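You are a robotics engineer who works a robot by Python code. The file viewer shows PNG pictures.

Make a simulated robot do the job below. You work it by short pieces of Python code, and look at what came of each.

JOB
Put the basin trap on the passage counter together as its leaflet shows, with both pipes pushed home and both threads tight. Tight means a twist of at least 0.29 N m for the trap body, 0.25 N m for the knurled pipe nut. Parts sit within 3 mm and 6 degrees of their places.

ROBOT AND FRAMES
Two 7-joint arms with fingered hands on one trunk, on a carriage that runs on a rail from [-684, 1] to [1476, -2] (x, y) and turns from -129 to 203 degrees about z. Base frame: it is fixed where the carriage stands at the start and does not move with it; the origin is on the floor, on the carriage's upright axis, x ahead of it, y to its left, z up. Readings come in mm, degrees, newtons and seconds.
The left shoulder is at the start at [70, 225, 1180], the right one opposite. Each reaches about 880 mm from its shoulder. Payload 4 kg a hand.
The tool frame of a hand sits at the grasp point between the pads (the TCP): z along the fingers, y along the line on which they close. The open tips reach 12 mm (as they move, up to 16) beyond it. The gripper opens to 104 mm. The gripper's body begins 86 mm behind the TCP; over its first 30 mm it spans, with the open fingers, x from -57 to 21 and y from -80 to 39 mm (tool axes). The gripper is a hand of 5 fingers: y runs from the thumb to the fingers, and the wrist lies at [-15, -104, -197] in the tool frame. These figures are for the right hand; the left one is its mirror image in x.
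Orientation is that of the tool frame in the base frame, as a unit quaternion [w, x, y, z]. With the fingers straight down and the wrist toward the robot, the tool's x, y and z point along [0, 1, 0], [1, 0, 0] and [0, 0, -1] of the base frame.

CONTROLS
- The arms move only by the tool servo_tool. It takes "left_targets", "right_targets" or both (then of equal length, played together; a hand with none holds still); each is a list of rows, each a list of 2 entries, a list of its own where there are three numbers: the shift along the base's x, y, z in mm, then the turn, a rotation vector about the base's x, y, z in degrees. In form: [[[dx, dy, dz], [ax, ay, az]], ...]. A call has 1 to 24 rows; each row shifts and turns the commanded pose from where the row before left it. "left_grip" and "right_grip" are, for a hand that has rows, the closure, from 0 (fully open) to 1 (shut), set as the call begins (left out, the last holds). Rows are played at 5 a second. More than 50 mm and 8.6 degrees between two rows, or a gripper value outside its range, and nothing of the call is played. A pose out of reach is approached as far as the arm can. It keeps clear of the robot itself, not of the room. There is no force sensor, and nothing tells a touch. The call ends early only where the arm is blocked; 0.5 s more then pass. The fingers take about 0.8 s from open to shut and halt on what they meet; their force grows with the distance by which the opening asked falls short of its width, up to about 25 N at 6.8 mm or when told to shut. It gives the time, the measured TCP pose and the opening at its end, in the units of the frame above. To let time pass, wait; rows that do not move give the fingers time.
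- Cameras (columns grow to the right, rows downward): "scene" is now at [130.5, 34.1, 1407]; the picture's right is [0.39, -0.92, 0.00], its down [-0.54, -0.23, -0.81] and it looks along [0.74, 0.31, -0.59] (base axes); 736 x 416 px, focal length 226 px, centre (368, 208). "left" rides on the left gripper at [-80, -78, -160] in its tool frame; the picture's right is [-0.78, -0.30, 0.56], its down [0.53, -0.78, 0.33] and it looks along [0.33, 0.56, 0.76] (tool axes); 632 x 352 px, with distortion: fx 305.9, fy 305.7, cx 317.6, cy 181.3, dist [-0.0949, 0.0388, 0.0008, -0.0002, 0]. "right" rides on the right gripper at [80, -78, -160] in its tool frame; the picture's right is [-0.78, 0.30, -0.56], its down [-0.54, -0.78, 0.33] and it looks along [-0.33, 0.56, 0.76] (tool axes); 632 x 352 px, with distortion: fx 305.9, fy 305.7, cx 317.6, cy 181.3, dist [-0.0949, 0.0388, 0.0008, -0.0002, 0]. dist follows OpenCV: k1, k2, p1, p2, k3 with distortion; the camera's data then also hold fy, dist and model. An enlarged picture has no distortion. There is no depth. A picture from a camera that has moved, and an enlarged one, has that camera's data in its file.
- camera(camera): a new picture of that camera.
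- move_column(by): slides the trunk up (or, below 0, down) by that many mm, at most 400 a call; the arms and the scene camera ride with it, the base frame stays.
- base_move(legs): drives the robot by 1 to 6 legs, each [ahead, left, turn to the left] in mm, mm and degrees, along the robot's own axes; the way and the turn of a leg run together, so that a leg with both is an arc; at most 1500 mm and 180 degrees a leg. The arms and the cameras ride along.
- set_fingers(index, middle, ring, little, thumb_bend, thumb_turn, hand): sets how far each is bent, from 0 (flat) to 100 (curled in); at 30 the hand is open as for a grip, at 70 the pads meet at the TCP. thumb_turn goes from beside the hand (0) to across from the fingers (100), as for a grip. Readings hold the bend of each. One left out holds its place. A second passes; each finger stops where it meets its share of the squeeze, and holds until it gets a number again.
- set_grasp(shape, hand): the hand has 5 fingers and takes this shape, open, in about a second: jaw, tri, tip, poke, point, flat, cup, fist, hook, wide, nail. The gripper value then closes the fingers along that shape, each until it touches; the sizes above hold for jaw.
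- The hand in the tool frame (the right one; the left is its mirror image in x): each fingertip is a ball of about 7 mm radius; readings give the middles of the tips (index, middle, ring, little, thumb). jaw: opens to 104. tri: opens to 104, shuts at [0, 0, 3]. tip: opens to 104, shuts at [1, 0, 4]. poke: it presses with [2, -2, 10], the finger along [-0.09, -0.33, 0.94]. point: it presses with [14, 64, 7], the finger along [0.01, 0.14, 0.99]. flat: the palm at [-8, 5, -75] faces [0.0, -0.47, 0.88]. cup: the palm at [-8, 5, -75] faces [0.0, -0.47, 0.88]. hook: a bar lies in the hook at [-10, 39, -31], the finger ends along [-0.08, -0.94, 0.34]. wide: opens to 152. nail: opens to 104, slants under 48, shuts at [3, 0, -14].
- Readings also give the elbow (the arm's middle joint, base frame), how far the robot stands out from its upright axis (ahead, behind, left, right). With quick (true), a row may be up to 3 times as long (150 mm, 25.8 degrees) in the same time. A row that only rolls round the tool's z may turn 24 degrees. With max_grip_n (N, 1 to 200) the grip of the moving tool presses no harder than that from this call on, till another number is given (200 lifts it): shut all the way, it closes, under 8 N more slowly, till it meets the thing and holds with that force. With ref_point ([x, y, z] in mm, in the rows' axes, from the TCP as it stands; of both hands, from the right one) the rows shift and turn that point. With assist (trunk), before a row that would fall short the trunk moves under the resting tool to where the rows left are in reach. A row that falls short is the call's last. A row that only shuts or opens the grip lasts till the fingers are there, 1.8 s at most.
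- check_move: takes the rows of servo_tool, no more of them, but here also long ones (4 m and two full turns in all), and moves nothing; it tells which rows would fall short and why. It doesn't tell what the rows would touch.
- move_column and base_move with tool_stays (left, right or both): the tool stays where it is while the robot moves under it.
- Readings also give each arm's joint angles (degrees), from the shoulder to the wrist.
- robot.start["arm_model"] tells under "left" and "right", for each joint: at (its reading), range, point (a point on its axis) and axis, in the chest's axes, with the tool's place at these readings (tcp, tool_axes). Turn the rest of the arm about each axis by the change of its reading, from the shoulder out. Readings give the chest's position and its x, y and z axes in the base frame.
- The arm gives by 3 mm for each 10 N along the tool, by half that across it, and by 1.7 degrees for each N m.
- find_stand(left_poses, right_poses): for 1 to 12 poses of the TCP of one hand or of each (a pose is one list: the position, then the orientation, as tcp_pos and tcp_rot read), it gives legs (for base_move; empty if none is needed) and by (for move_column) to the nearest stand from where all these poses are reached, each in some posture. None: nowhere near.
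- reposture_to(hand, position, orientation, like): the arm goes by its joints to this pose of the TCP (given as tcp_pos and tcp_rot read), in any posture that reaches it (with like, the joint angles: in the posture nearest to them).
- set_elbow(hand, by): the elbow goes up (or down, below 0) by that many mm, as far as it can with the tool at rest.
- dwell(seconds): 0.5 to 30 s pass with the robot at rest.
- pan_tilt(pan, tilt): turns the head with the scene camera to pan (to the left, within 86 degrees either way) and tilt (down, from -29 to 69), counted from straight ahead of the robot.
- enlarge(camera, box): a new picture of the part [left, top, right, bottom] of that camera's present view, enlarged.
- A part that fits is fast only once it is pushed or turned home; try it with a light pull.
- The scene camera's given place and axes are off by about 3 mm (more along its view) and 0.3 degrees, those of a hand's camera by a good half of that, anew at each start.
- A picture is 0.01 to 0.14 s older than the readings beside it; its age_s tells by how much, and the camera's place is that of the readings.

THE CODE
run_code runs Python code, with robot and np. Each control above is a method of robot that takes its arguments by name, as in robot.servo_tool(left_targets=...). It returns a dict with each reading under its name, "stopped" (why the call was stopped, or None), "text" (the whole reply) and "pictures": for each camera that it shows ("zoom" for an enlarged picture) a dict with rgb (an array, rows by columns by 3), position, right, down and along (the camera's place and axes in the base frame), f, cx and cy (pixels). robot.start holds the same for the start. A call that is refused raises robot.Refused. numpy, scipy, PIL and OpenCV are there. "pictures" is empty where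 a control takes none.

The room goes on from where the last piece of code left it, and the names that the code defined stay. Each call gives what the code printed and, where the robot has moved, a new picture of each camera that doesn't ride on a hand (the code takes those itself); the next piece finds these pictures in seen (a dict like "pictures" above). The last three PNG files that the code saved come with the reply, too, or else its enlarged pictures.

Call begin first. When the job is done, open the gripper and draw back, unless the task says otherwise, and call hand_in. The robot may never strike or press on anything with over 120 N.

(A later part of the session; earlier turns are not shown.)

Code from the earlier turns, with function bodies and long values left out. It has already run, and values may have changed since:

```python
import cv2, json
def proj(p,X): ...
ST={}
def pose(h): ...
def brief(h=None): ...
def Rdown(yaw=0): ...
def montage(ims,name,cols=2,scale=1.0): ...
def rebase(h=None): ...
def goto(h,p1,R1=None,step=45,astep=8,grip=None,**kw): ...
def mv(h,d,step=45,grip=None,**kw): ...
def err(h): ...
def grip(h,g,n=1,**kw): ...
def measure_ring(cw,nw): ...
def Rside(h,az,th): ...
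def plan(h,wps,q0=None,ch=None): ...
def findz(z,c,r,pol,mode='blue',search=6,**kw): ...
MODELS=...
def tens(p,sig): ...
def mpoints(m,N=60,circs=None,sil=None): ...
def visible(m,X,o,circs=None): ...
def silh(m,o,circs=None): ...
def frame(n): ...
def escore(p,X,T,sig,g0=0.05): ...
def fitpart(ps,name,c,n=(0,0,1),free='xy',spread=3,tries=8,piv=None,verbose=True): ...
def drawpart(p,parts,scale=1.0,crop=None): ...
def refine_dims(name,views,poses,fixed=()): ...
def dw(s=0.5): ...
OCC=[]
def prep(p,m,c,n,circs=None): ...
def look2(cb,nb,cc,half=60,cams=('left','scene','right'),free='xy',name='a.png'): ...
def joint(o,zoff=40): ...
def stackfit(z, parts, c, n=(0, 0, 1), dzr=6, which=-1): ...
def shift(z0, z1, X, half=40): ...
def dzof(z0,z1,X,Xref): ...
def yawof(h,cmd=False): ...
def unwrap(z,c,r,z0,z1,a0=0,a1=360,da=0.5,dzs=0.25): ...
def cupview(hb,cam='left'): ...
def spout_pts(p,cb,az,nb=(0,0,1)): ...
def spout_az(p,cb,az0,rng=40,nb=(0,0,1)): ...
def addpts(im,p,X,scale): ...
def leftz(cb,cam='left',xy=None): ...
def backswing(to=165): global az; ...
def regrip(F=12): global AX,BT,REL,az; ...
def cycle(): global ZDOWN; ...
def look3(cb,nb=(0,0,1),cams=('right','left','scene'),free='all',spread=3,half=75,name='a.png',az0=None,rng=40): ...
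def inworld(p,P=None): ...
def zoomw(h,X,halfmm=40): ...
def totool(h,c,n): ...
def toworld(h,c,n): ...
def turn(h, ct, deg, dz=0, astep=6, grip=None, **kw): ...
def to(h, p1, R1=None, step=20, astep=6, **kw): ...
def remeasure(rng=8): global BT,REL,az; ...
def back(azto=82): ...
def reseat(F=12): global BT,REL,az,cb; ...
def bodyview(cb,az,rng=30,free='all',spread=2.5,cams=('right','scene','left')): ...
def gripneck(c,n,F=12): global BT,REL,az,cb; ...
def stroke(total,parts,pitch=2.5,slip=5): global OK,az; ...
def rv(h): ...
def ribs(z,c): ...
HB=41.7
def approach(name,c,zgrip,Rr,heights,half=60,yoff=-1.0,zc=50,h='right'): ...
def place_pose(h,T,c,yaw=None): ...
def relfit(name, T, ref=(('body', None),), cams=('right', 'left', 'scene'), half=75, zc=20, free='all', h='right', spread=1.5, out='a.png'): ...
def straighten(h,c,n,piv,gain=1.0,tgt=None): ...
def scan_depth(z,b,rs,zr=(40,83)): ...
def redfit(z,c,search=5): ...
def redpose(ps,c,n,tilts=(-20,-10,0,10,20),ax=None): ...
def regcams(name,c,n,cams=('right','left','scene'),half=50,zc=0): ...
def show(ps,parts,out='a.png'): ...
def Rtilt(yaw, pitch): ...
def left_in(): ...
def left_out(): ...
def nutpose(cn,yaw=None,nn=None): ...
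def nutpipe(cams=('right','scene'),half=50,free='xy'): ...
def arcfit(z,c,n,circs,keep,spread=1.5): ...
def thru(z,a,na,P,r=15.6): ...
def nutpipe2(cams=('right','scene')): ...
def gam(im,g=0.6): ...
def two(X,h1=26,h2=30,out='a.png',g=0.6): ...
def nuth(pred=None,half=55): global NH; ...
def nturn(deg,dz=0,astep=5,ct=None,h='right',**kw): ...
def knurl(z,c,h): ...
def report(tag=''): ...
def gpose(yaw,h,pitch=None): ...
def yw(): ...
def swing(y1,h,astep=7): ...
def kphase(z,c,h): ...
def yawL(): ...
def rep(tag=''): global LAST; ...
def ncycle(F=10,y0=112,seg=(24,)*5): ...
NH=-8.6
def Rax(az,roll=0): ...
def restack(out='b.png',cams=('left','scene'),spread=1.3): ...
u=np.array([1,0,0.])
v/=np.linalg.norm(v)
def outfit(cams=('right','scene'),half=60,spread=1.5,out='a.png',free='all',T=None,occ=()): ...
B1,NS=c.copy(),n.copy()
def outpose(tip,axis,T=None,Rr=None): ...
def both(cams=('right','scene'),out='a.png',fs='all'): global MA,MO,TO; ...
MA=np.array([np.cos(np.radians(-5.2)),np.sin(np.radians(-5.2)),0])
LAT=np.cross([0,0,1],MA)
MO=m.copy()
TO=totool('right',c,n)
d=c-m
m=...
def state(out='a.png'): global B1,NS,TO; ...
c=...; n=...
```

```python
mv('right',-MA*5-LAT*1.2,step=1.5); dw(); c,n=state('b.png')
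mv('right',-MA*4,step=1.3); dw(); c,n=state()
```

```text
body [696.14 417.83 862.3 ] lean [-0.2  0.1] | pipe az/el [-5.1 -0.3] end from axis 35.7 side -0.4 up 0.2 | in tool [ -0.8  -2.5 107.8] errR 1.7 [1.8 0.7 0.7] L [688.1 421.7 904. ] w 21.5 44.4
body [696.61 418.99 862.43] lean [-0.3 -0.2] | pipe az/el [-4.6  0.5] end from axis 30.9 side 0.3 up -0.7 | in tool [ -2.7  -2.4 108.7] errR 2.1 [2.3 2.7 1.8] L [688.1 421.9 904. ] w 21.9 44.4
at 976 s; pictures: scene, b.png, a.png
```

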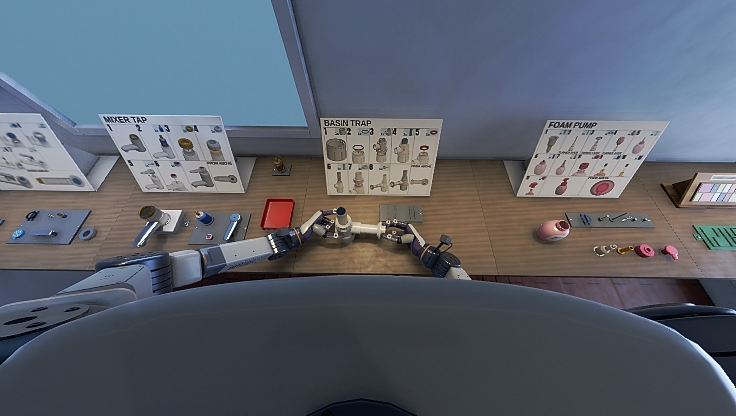

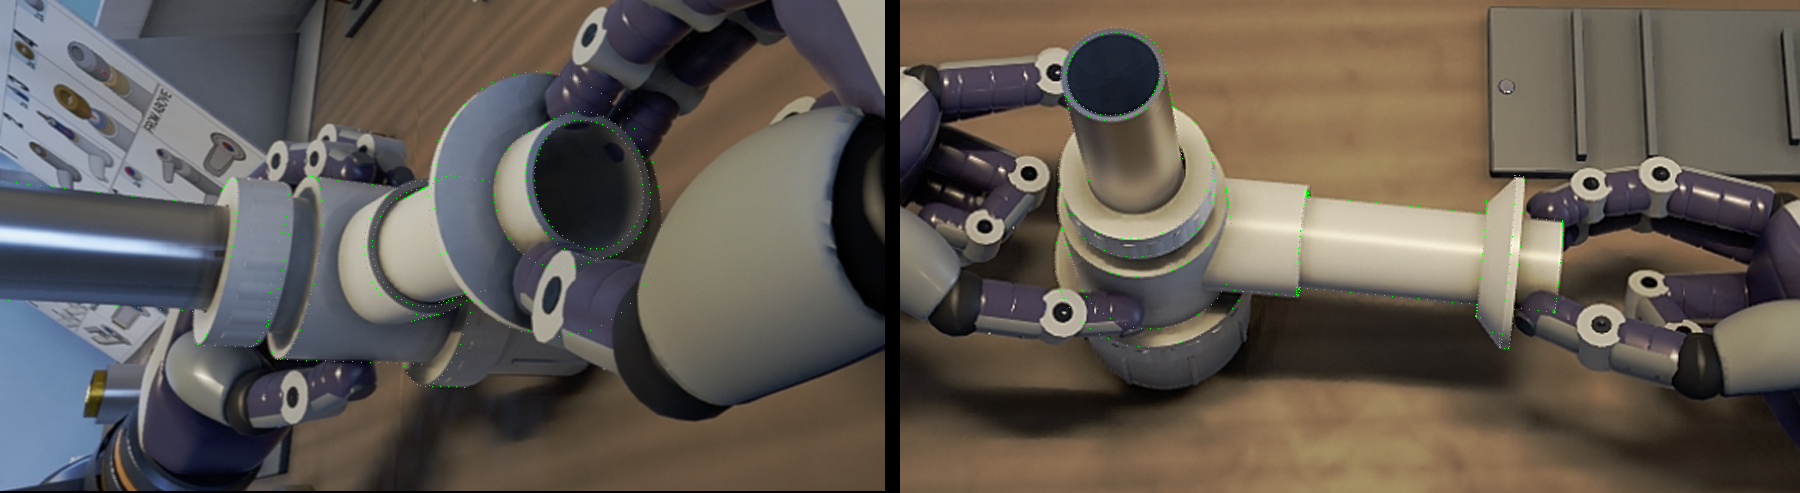

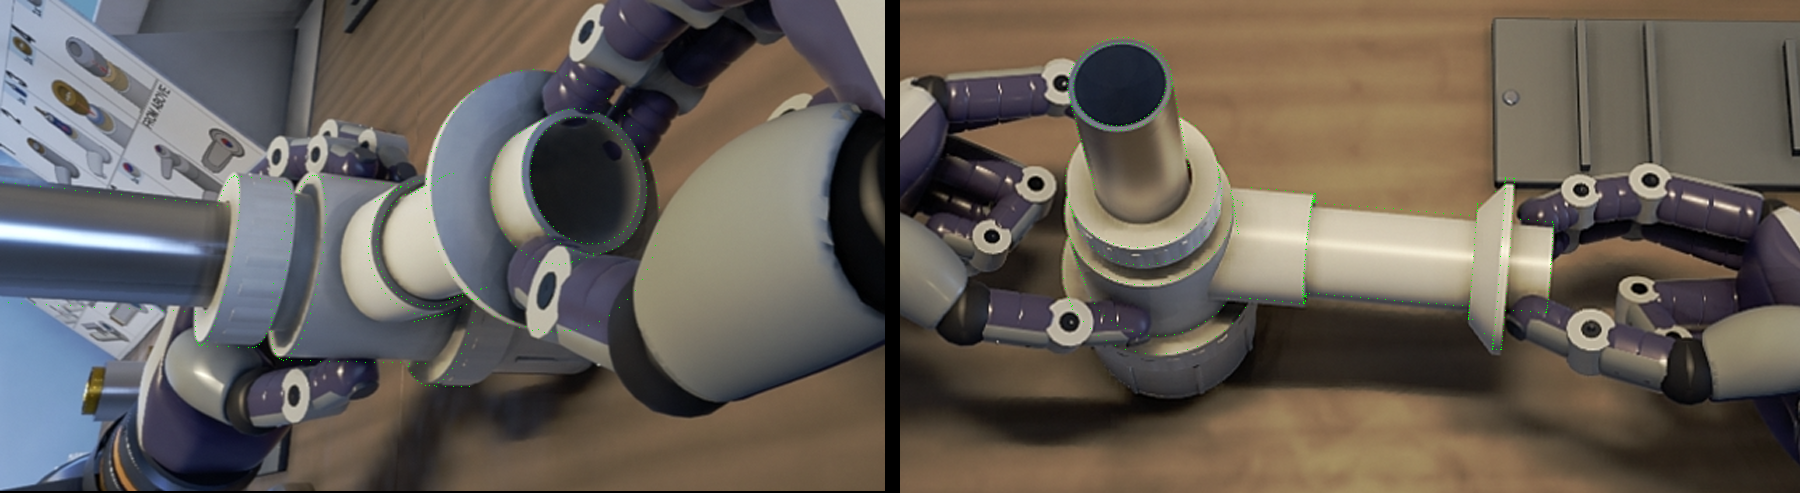

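```python
L0=pose('left')[0].copy()
for k in range(3):
    mv('right',-MA*4,step=1.3); dw(); c,n=state(); f=(L0-pose('left')[0])@MA/0.3; print('   left gives %.0f N'%f)
    if f>20 or np.abs(np.degrees(NS[:2])).max()>3 or not 17<ST['right_grip_width']<27 or ST['left_grip_width']<40: break
```

```text
body [695.18 418.01 862.37] lean [-0.4  0. ] | pipe az/el [-4.7 -0.6] end from axis 29.3 side -0.2 up 0.6 | in tool [ -0.5  -3.2 108.1] errR 2.5 [2.6 1.3 0.7] L [687.5 421.4 903.9] w 22.0 44.4
   left gives 2 N
body [693.36 417.09 862.09] lean [-0.6  0.4] | pipe az/el [-4.4 -0.7] end from axis 30.0 side -0.4 up 2.2 | in tool [ -0.2  -4.2 106.6] errR 3.8 [3.9 1.  1.3] L [685.7 421.  903.4] w 22.0 44.4
   left gives 8 N
body [692.19 418.72 862.31] lean [-0.6  0.3] | pipe az/el [-4.1 -0.6] end from axis 29.6 side -0.3 up -0.5 | in tool [ -0.7  -4.3 106.9] errR 6.5 [ 6.7  2.4 -0.7] L [683.7 421.2 904.2] w 22.2 44.6
   left gives 14 N
at 981 s; pictures: scene, a.png
```

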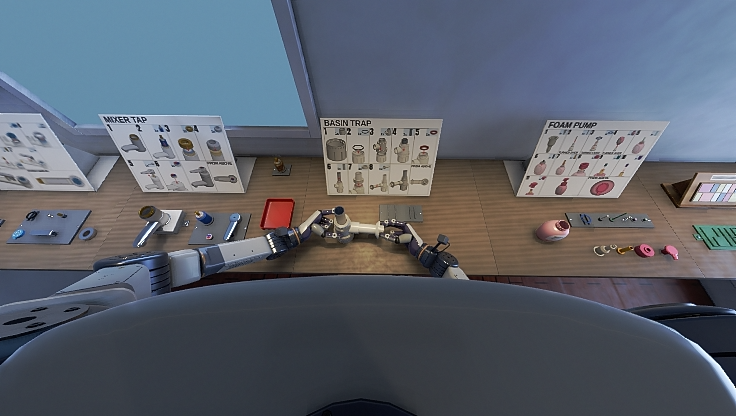

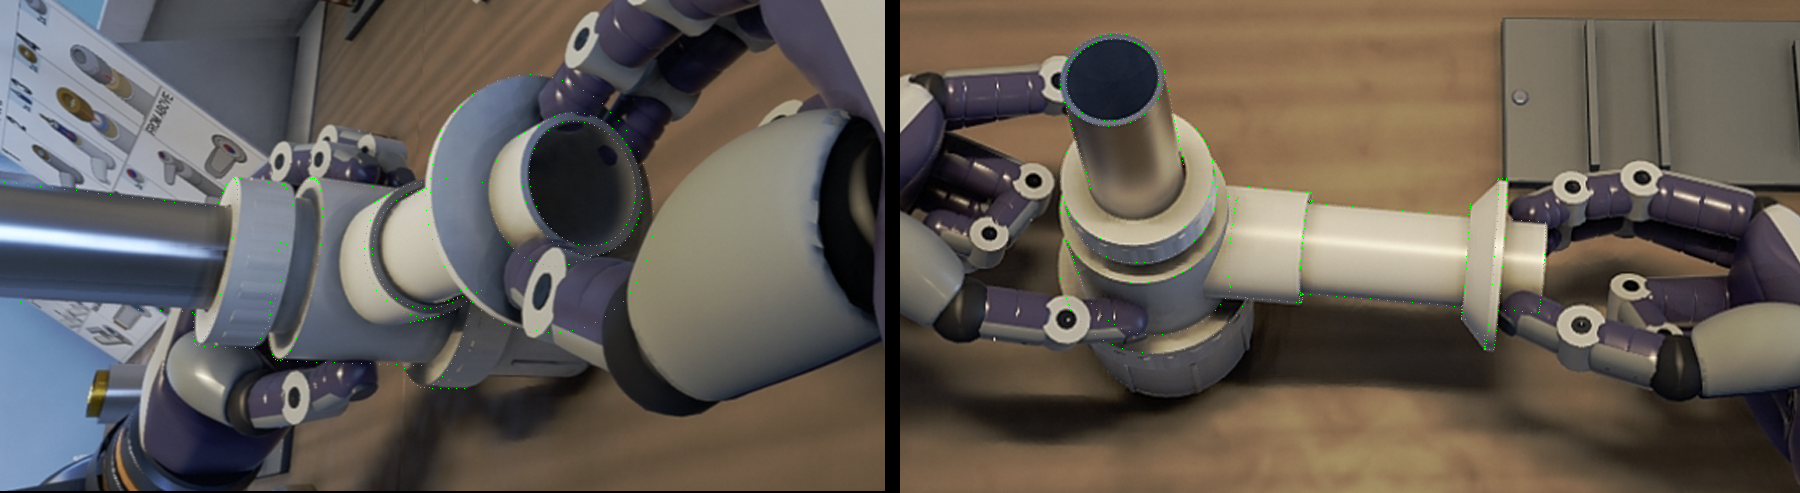

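```python
mv('right',-MA*4.5,step=1.3); dw(); c,n=state('b.png'); print('   left gives %.0f N'%((L0-pose('left')[0])@MA/0.3))
mv('right',MA*13.5,step=1.5); dw(); c,n=state('b.png'); print('   left gives %.0f N'%((L0-pose('left')[0])@MA/0.3))
for k in range(2):
    mv('right',MA*2,step=1); dw(); c,n=state(); print('   left gives %.0f N'%((L0-pose('left')[0])@MA/0.3))
    if (c-B1)@MA>31.5: break
```

```text
body [689.08 419.32 861.53] lean [-0.3  0.2] | pipe az/el [-2.8 -2.9] end from axis 30.4 side -2.6 up 4.6 | in tool [  2.5  -7.8 107.4] errR 9.2 [ 9.5  2.5 -0.4] L [682.3 423.  903.3] w 22.2 44.9
   left gives 20 N
body [695.63 417.91 861.99] lean [-0.8  0.3] | pipe az/el [-2.7 -1.3] end from axis 29.8 side -3.1 up 5.6 | in tool [ -0.3  -7.  107.4] errR 1.5 [1.7 2.1 3.7] L [688.1 422.1 903.6] w 22.2 44.8
   left gives 0 N
body [696.89 417.91 863.99] lean [-0.9  0.1] | pipe az/el [-2.9 -1.2] end from axis 29.6 side -2.5 up 2.3 | in tool [ -0.3  -6.5 107.6] errR 0.7 [0.9 2.4 2.6] L [688.9 422.4 905.7] w 21.8 44.8
   left gives -3 N
body [697.8  417.19 862.8 ] lean [-0.9  0.1] | pipe az/el [-3.1 -1.5] end from axis 29.6 side -2.0 up 3.6 | in tool [  0.2  -6.6 107.6] errR -0.4 [-0.1  2.3  2.2] L [689.6 420.6 904. ] w 21.8 44.7
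   left gives -5 N
at 989 s; pictures: scene, b.png, a.png
```

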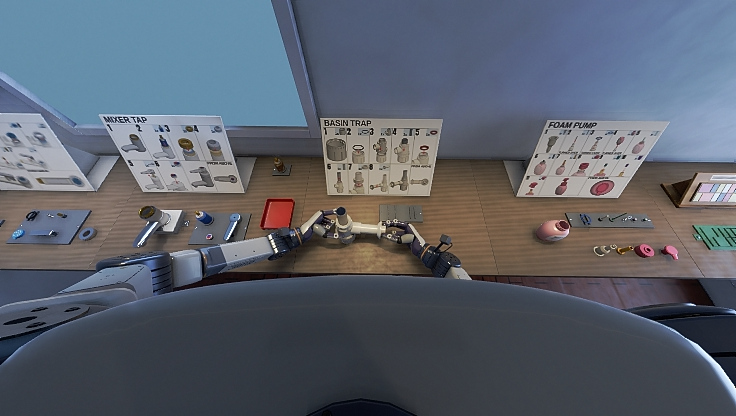

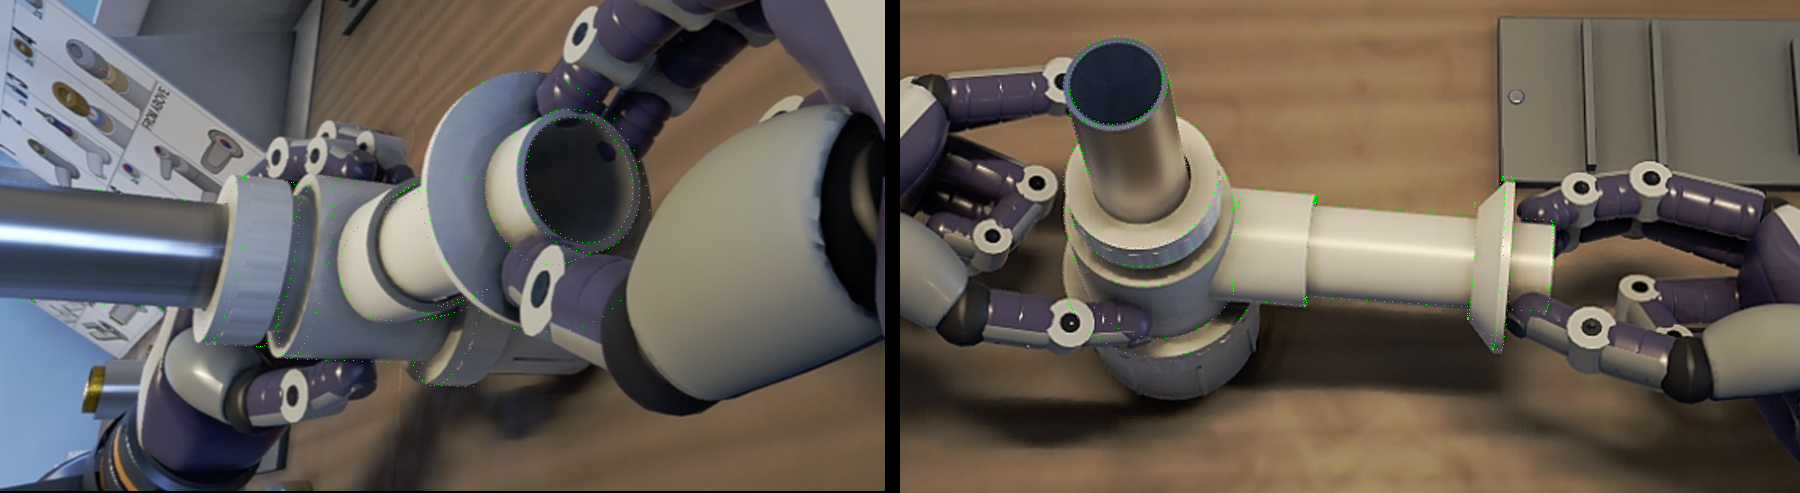

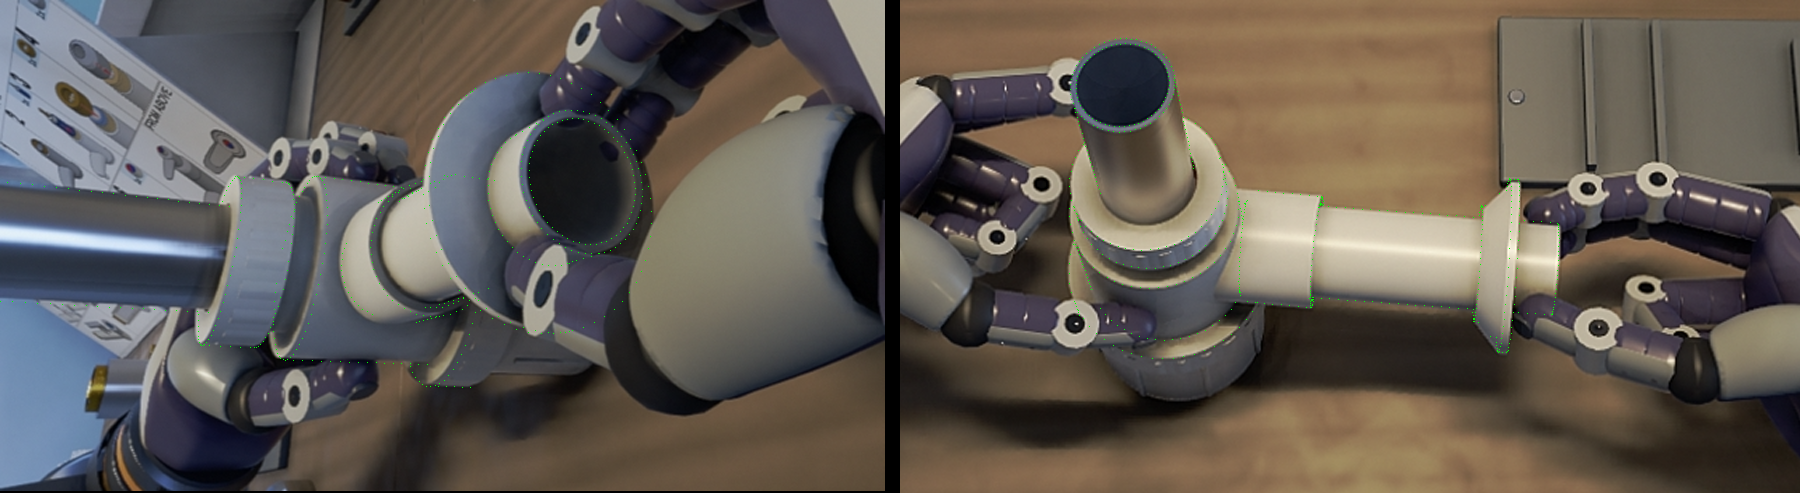

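```python
mv('right',-MA*8,step=1.5); dw(); print('left gives %.0f N'%((L0-pose('left')[0])@MA/0.3))
mv('right',MA*4,step=1.5); dw(); print('left gives %.0f N'%((L0-pose('left')[0])@MA/0.3))
grip('right',1.0,2,max_grip_n=5); grip('right',0.65,2); grip('right',0.45,2); dw()
rebase('right'); mv('right',MA*30,step=5); mv('right',MA*40+[0,0,15],step=10); dw(); brief()
def final(out='a.png'):
    global B1,NS
    ps=[zoomw('left',B1+NS*75,85),zoomw('scene',B1+NS*60+MA*45,70),zoomw('right',B1+NS*60+MA*40,95)]
    ax=B1+NS*41.3; OCC[:]=[('out',ax+MA*29.6,MA),('spout',ax+MA*55,MA)]; b,nb=fitpart(ps,'stk',B1,NS,free='all',spread=1.5,tries=4); B1,NS=b,nb; ax=b+nb*41.3
    OCC[:]=[('stk',b,nb),('spout',ax+MA*55,MA)]; c,n=fitpart(ps[1:],'out',ax+MA*29.6,MA,free='all',spread=2,tries=5); d=c-ax
    print('cup bottom',b-nb*HB,'lean',np.degrees(nb[:2]),'outlet az/el',np.degrees([np.arctan2(n[1],n[0]),np.arcsin(n[2])]),'end from axis %.1f'%(d@n),'off',d-n*(d@n),'angle to axis %.1f'%np.degrees(np.arccos(n@nb)))
    OCC[:]=[('stk',b,nb),('spout',ax+MA*55,MA),('out',c,n)]; montage([drawpart(p,[OCC[0],OCC[2]],1.2) for p in ps],out,2); return c,n,ps
c,n,ps=final()
```

```text
left gives 8 N
left gives -1 N
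left pos [689.4 420.7 903.5] x [-0.26  0.03 -0.97] y [0.09 1.   0.  ] z [ 0.96 -0.09 -0.26] w 44.7 J [26.1, 39.3, -85.6, 68.8, 29.8, 37.5, 92.0]
right pos [900.1 398.9 918.6] x [0.05 0.34 0.94] y [ 0.11  0.93 -0.35] z [-0.99  0.12  0.01] w 56.8 J [-14.0, 22.6, -15.2, 76.6, 132.6, -40.1, -19.9]
t 999.9 stopped None
stk at [697.11 417.23 861.98] n [-0.004, -0.0, 1.0] score 0.66
out at [726.18 413.8  904.13] n [0.997, -0.07, -0.02] score 0.67
cup bottom [697.27 417.23 820.28] lean [-0.22 -0.01] outlet az/el [-4.01 -1.15] end from axis 29.4 off [-0.07 -1.37  1.44] angle to axis 91.4
at 1000 s; pictures: scene, a.png
```

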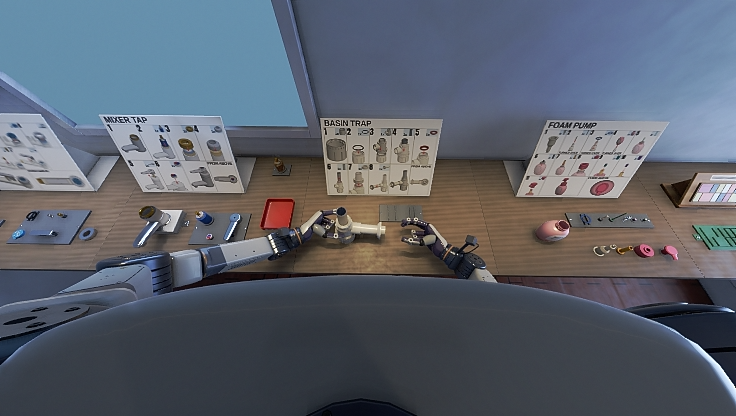

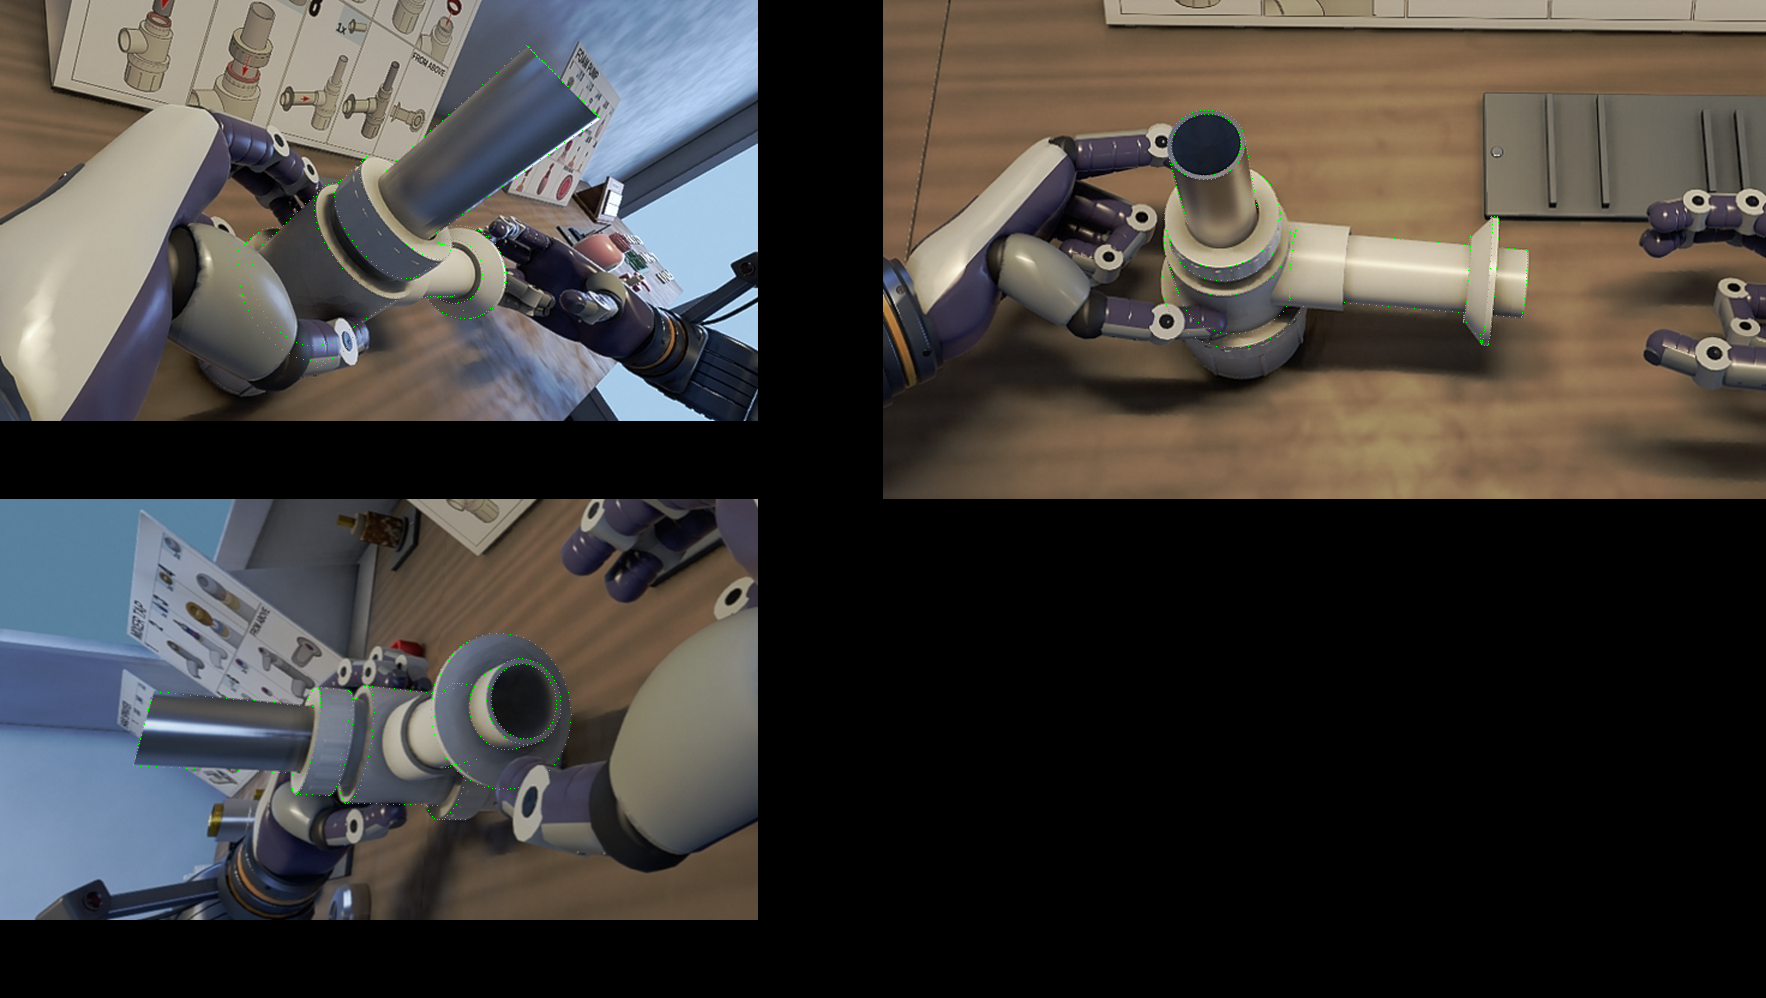

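```python
PT_=B1+NS*159.1
to('right',[920,400,1040],step=20); goto('right',[850,415,1085],Rdown(60),step=15,astep=6); goto('right',PT_+[0,0,50],Rdown(75),step=20,grip=0.42); dw(); brief(); print(ST['right_elbow'])
Rr=Rdown(75); to('right',PT_+[0,0,18]-Rr.apply([0,-1.3,0]),Rr,step=8); dw(); OCC.clear()
z=zoomw('right',PT_-[0,0,15],45); c,n=fitpart(z,'ptop',PT_-NS*20,NS,spread=1.5,tries=3); print(totool('right',c+n*20,n))
montage([drawpart(z,[('ptop',c,n)],1.2)],'a.png',1)
```

```text
left pos [689.5 420.6 904.5] x [-0.26  0.03 -0.97] y [0.09 1.   0.  ] z [ 0.96 -0.09 -0.26] w 44.3 J [26.2, 39.5, -85.5, 69.2, 29.9, 37.3, 92.0]
right pos [ 698.8  420.2 1069.8] x [-0.25 -0.97  0.  ] y [-0.97  0.25 -0.  ] z [ 0. -0. -1.] w 59.7 J [42.2, 19.9, -65.2, 107.2, 49.9, -68.1, -3.2]
t 1009.1 stopped None
[1095.3, 298.1, 1197.6]
ptop at [ 696.66  417.76 1001.08] n [-0.004, -0.0, 1.0] score 0.74
(array([-2.45, -1.29, 17.62]), array([ 0., -0., -1.]))
at 1011 s; pictures: scene, a.png
```

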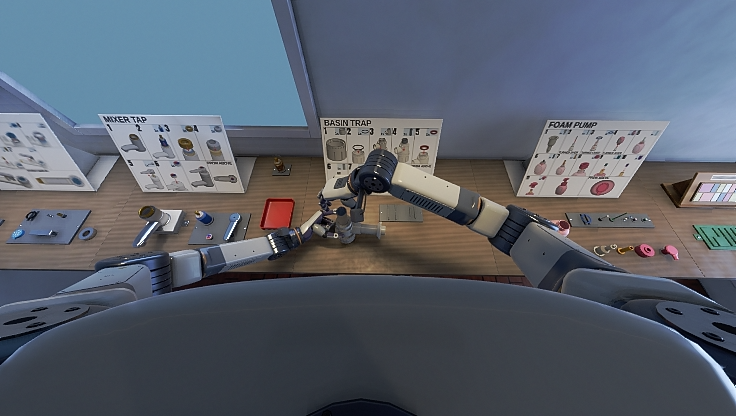

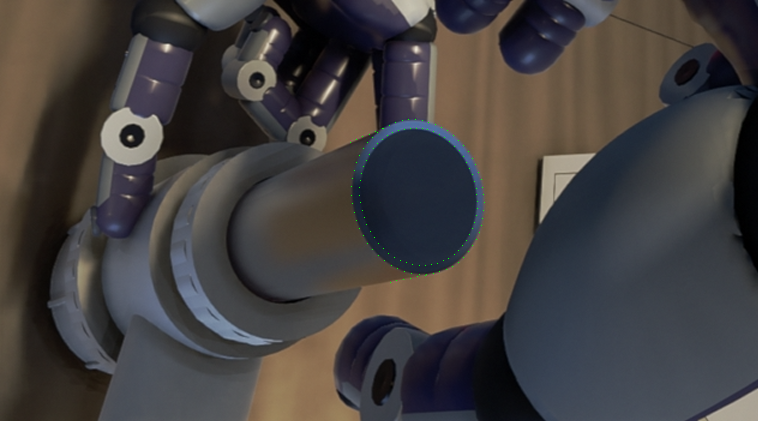

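```python
rebase('right'); mv('right',Rr.apply([-1.6,0,0])+[0,0,-30],step=6); dw(); OCC.clear()
z=zoomw('right',PT_-[0,0,15],45); c,n=fitpart(z,'ptop',PT_-NS*20,NS,spread=1.5,tries=3); t=totool('right',c+n*20,n)[0]; print(t)
MODELS['low']=dict(circ=[[65.6,29],[83.4+NH+15.5,25.6],[83.4+NH,25.6]],sol=lambda c:[(16.4,65.6,29),(83.4+NH,83.4+NH+15.5,25.6)])
def inlet():
    z=zoomw('left',B1+NS*110,60); OCC.clear(); b,_=fitpart(z,'low',B1,NS,free='xyz',spread=1.0,tries=3,verbose=False)
    c,zo,s,im=stackfit(z,[('low',0),('ptop',139.1)],b,NS,dzr=3); print('pipe top over neck top %.1f'%(zo+20-83.4),'s %.2f'%s,'body',b,'R',pose('right')[0],err('right')[0],'L',pose('left')[0]); return im
ims=[inlet()]
if np.hypot(t[0],t[1]+1.3)<2.2:
    grip('right',0.6,1,max_grip_n=5); grip('right',1.0,2,max_grip_n=5); grip('right',1.0,2,max_grip_n=12); dw(); rebase('right'); ims.append(inlet())
    for k in range(2): mv('right',[0,0,1.8],step=1); dw(); ims.append(inlet())
montage(ims,'a.png',2); brief()
```

```text
ptop at [ 697.41  418.37 1001.08] n [-0.004, -0.0, 1.0] score 0.60
[ -1.46  -1.47 -12.68]
pipe top over neck top 75.7 s 0.60 body [697.56 416.85 862.67] R [ 695.6  417.3 1008.4] [ 0.59 -0.05 -0.3 ] L [689.6 420.6 904.5]
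pipe top over neck top 75.8 s 0.53 body [697.41 416.85 862.69] R [ 695.7  417.3 1008.5] [0. 0. 0.] L [689.5 420.6 904.5]
pipe top over neck top 77.0 s 0.56 body [697.62 416.83 862.6 ] R [ 694.   417.2 1009.9] [-1.7 -0.1 -0.4] L [689.6 420.6 904.5]
pipe top over neck top 79.7 s 0.56 body [697.43 416.91 862.57] R [ 693.8  417.3 1013.8] [-1.9  0.   1.7] L [689.4 420.6 904.5]
left pos [689.4 420.6 904.5] x [-0.26  0.03 -0.97] y [0.09 1.   0.  ] z [ 0.96 -0.09 -0.26] w 44.3 J [26.2, 39.5, -85.5, 69.2, 29.9, 37.3, 92.0]
right pos [ 693.8  417.3 1013.8] x [-0.26 -0.96  0.  ] y [-0.96  0.26 -0.01] z [ 0.01 -0.   -1.  ] w 21.2 J [37.9, 19.2, -67.8, 101.2, 46.2, -61.5, -6.3]
t 1019.8 stopped None
at 1020 s; pictures: scene, a.png
```

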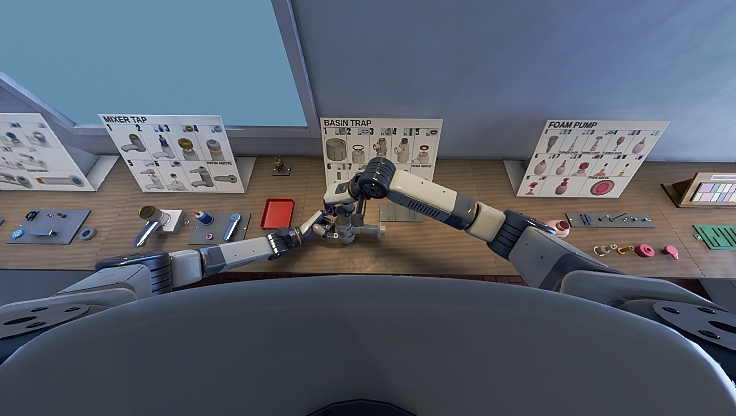

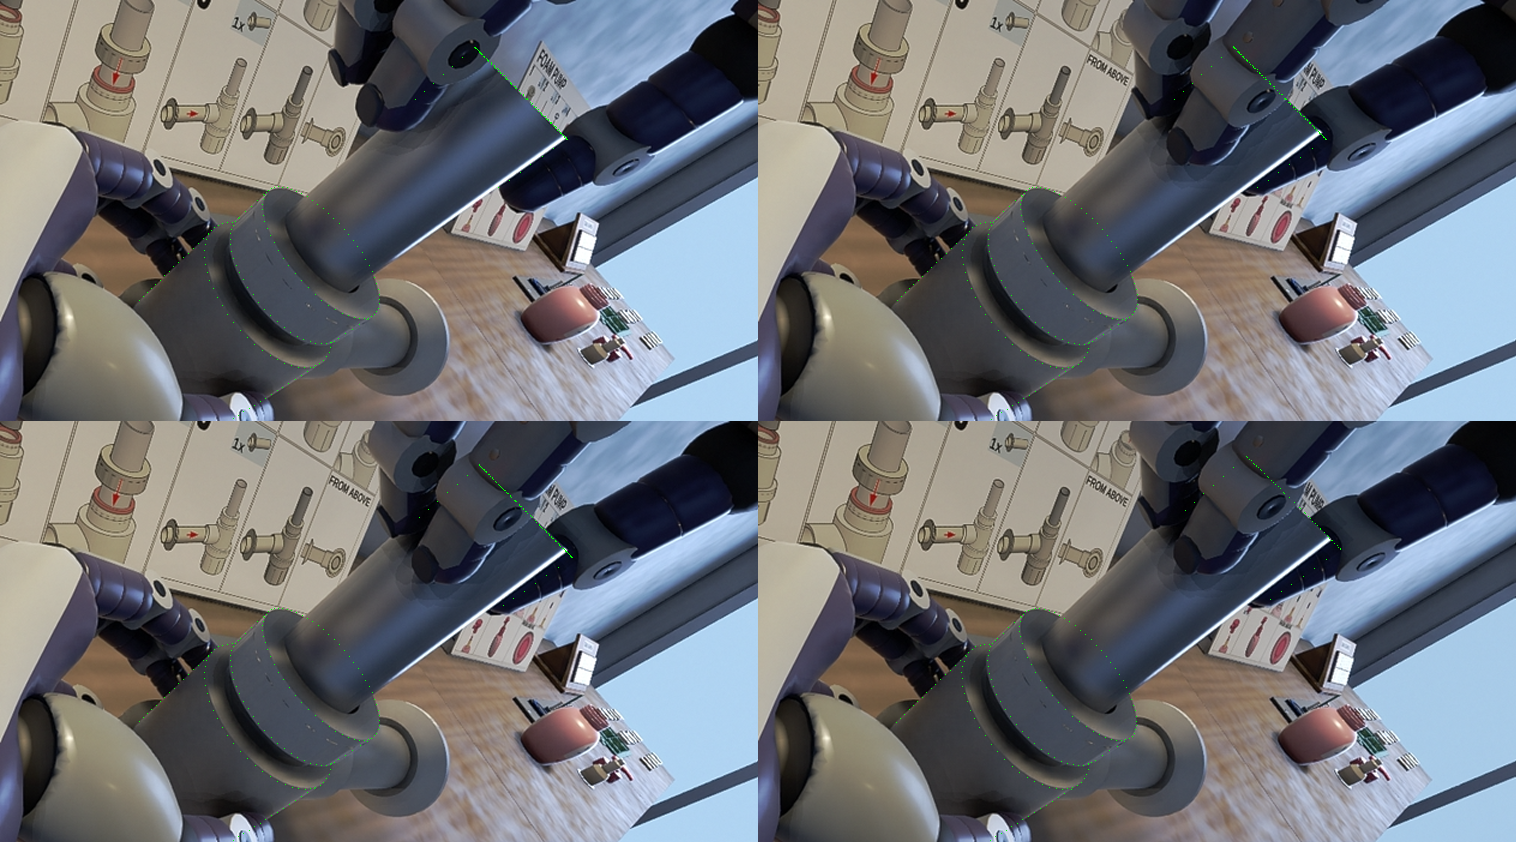

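```python
print(MODELS['dip']['circ'], MODELS['dip']['sol'](MODELS['dip']['circ']))
def leaf(cam,x,vv,half,W,H,res=0.1):
    O=np.array([x,598,820.])+v*vv; z=zoomw(cam,O,half)
    U,V=np.meshgrid(np.arange(-W,W,res),np.arange(H,-H,-res)); X=O+U[...,None]*u+V[...,None]*v; uv=proj(z,X.reshape(-1,3)).reshape(*U.shape,2).astype(np.float32)-0.5
    return gam(cv2.remap(z['rgb'],uv[...,0],uv[...,1],cv2.INTER_CUBIC),.6)
a=leaf('left',893,65,55,45,60,0.125); b=leaf('left',812,65,55,45,60,0.125)
montage([b,a],'a.png',2)
```

```text
[[84.3, 18.2], [84.3, 13.65], [81.8, 18.2], [0, 15.8]] [(81.8, 84.3, 18.2), (0, 81.8, 15.8)]
at 1020 s; pictures: a.png
```

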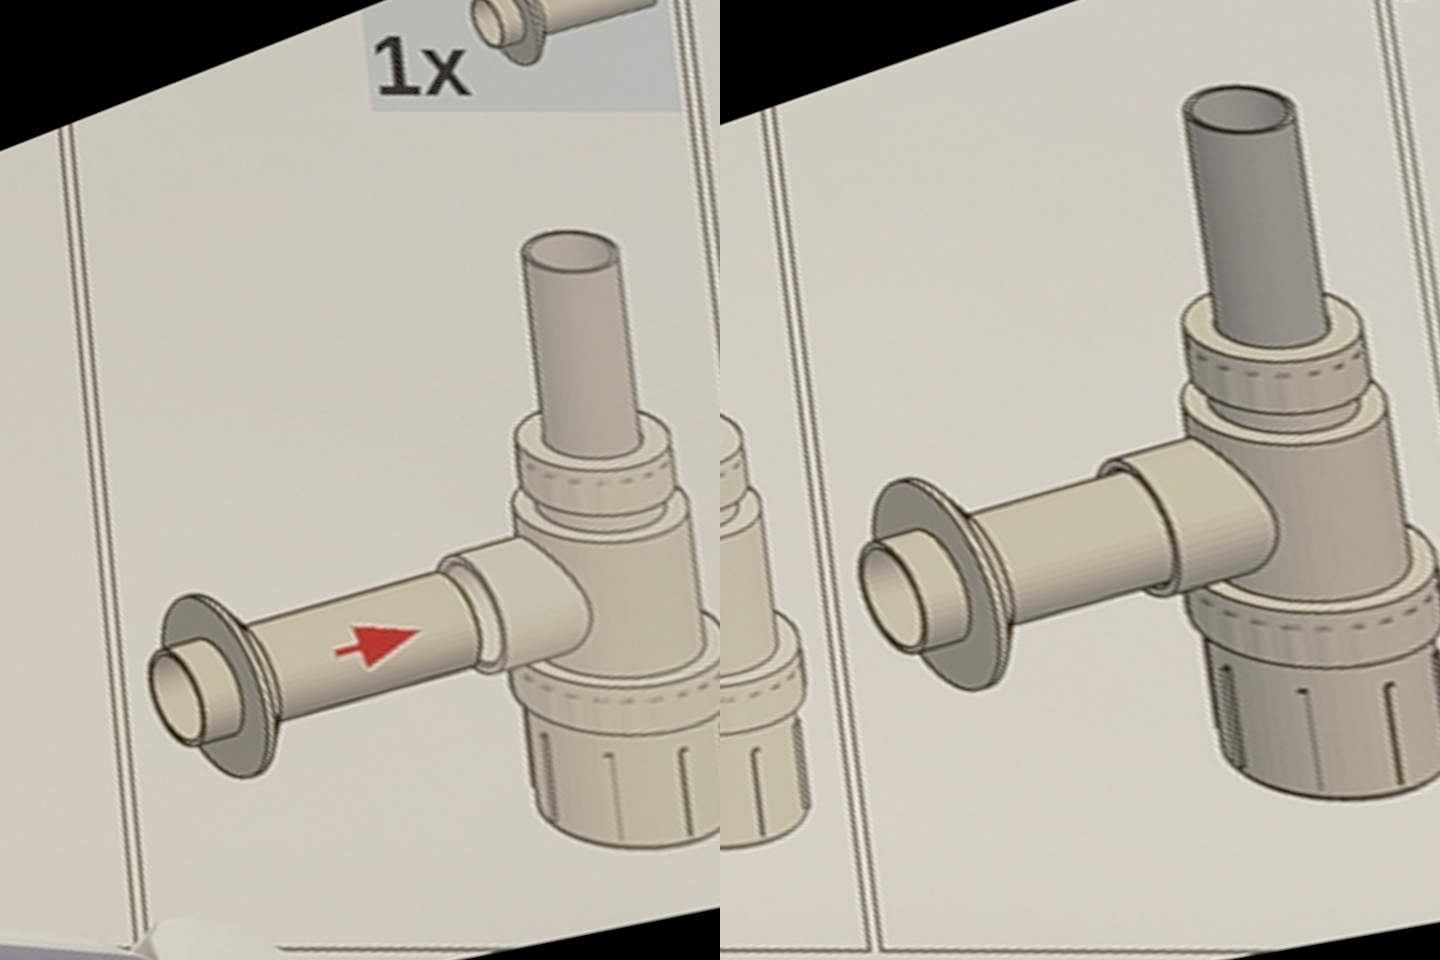

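```python
zl=zoomw('left',np.array([893,598,820.])+v*65,55); cam=np.array(zl['position'])
def ptL(px,py): return np.array([893,598,820.])+v*65+u*(-45+(px-720)*0.125)+v*(60-py*0.125)
A_,B_=ptL(768,105),ptL(873,950)
best=[]
for ang in np.arange(0,40,0.1):
    v2=np.array([0,np.sin(np.radians(ang)),np.cos(np.radians(ang))]); nn=np.cross(u,v2); O=B_
    d=A_-cam; P=cam+d*((O-cam)@nn)/(d@nn); best.append((abs(P[0]-B_[0]),ang))
ang=min(best)[1]; print(ang,B_); v2=np.array([0,np.sin(np.radians(ang)),np.cos(np.radians(ang))])
def leaf2(O,W,H,res,half=58):
    z=zoomw('left',O,half); U,V=np.meshgrid(np.arange(-W,W,res),np.arange(H,-H,-res)); X=O+U[...,None]*u+V[...,None]*v2; uv=proj(z,X.reshape(-1,3)).reshape(*U.shape,2).astype(np.float32)-0.5
    return gam(cv2.remap(z['rgb'],uv[...,0],uv[...,1],cv2.INTER_CUBIC),.6)
a=leaf2(B_+u*58+v2*62,30,54,0.1,half=50); b=leaf2(B_-u*19+v2*52,30,54,0.1,half=45)
montage([b,a],'a.png',2); LA,LB=a,b
```

```text
29.8 [867.12 600.42 825.76]
at 1020 s; pictures: a.png
```

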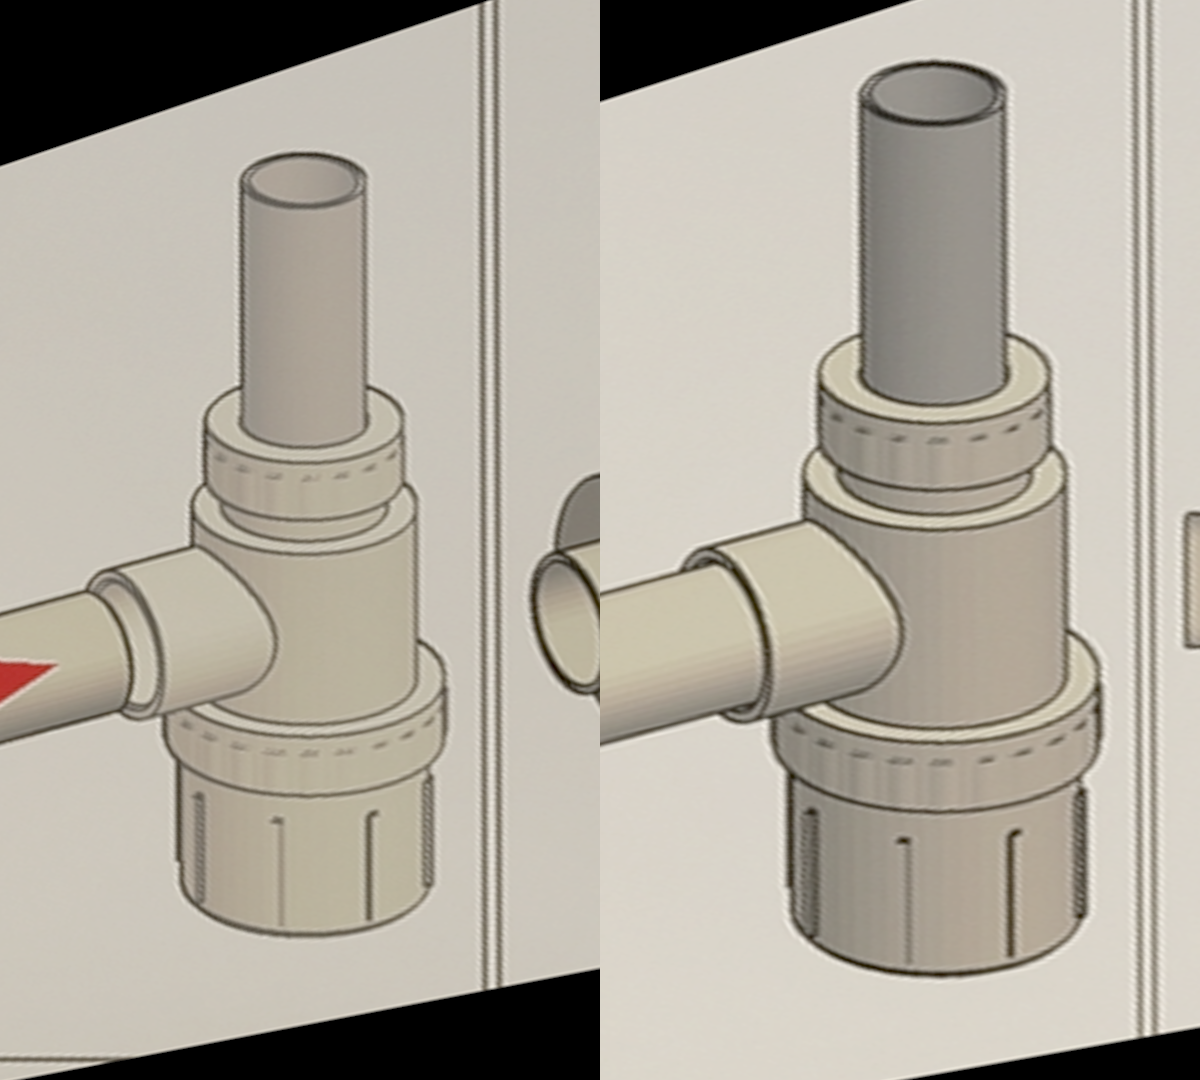

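```python
MODELS['pup']=dict(circ=[[60,16.0],[60,14.2]],sol=lambda c:[(0,60,16.0)])
PH=79.7; PN=NS.copy()
def inlet2(out=None):
    global PH,PN
    ps=[]; 
    for k,half in (('left',60),('right',60)):
        z=zoomw(k,B1+NS*115,half); OCC[:]=[('pup',B1+NS*(83.4+PH-60),NS),('pup',B1+NS*85,NS)]; b,_=fitpart(z,'low',B1,NS,free='xyz' if k=='left' else 'xy',spread=1.0,tries=3,verbose=False); z=dict(z); z['position']=z['position']+B1-b; ps.append(z)
        if k=='left': bl=b
    OCC.clear(); c,n=fitpart(ps,'pup',B1+NS*83.4+PN*(PH-60),PN,free='all',spread=0.8,tries=4,verbose=False,piv=60); top=c+n*60; d=top-B1; PH=d@NS-83.4; PN=n
    lat=d-NS*(d@NS); print('top over neck %.2f'%PH,'top off',lat[:2],'lean',np.degrees(n-NS)[:2],'| body',bl,'R',pose('right')[0],'err',err('right')[0],'L',pose('left')[0],'w',ST['right_grip_width'])
    ims=[drawpart(p,[('low',B1,NS),('pup',c,n)],1.3) for p in ps]
    if out: montage(ims,out,2)
    return lat
lat=inlet2('a.png')
```

```text
top over neck 78.94 top off [-1.42  3.18] lean [-0.83  2.3 ] | body [697.42 416.83 862.59] R [ 693.8  417.3 1013.8] err [-1.9  0.   1.7] L [689.4 420.6 904.5] w 21.2
at 1020 s; pictures: a.png
```

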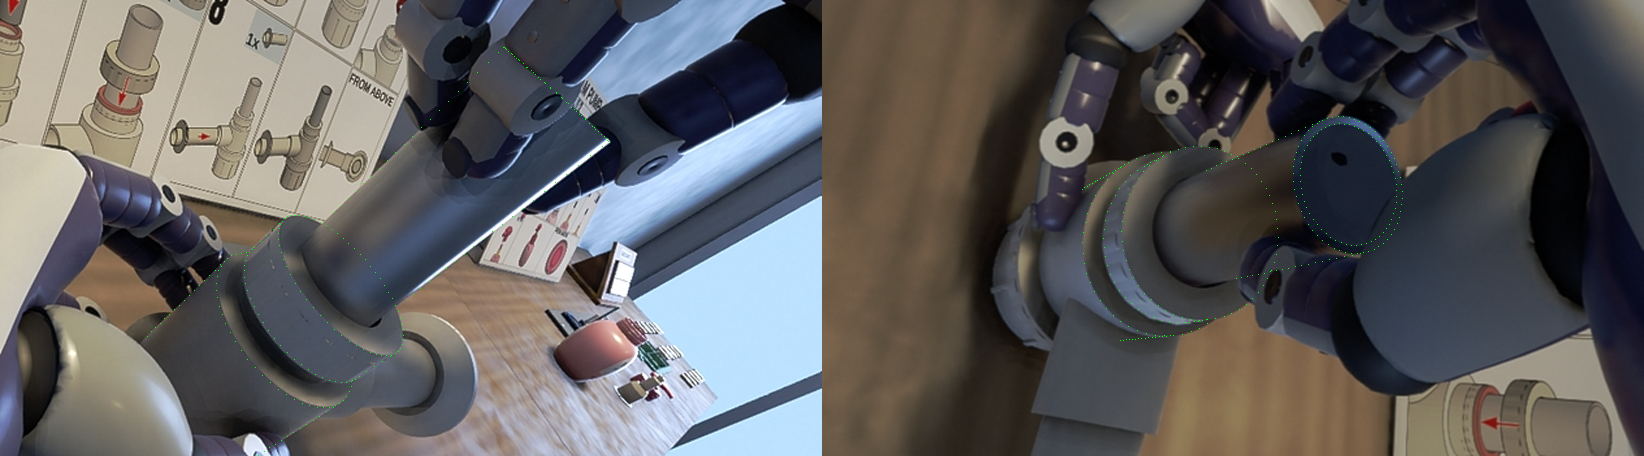

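```python
mv('right',[0.9,-2.0,-1.0],step=1.5); dw(); lat=inlet2()
for k in range(4):
    mv('right',np.r_[-0.4*lat[:2]*(np.linalg.norm(lat)>0.8),-1.3],step=1.3); dw(); lat=inlet2('a.png')
```

```text
top over neck 78.19 top off [ 0.07 -0.1 ] lean [-0.04 -0.23] | body [697.61 416.76 862.84] R [ 695.4  415.5 1010.8] err [-1.2  0.2 -0.3] L [689.7 420.6 904.6] w 22.3
top over neck 77.76 top off [0.22 0.54] lean [-0.09  0.52] | body [697.55 416.76 862.7 ] R [ 695.8  416.2 1010.9] err [-0.8  0.9  1.1] L [689.6 420.6 904.5] w 22.3
top over neck 76.52 top off [-0.09  0.06] lean [-0.28  0.17] | body [697.5  416.74 862.72] R [ 695.1  415.9 1009.6] err [-1.5  0.6  1.1] L [689.6 420.6 904.5] w 21.7
top over neck 75.99 top off [ 0.41 -0.05] lean [-0.03  0.89] | body [698.97 417.34 861.83] R [ 695.   415.2 1007.9] err [-1.6 -0.1  0.7] L [689.7 420.4 904.4] w 21.7
top over neck 74.95 top off [0.19 0.36] lean [-0.4   1.94] | body [697.42 416.45 862.74] R [ 694.8  415.4 1007.6] err [-1.8  0.1  1.7] L [689.6 420.4 904.4] w 21.7
at 1025 s; pictures: scene, a.png
```

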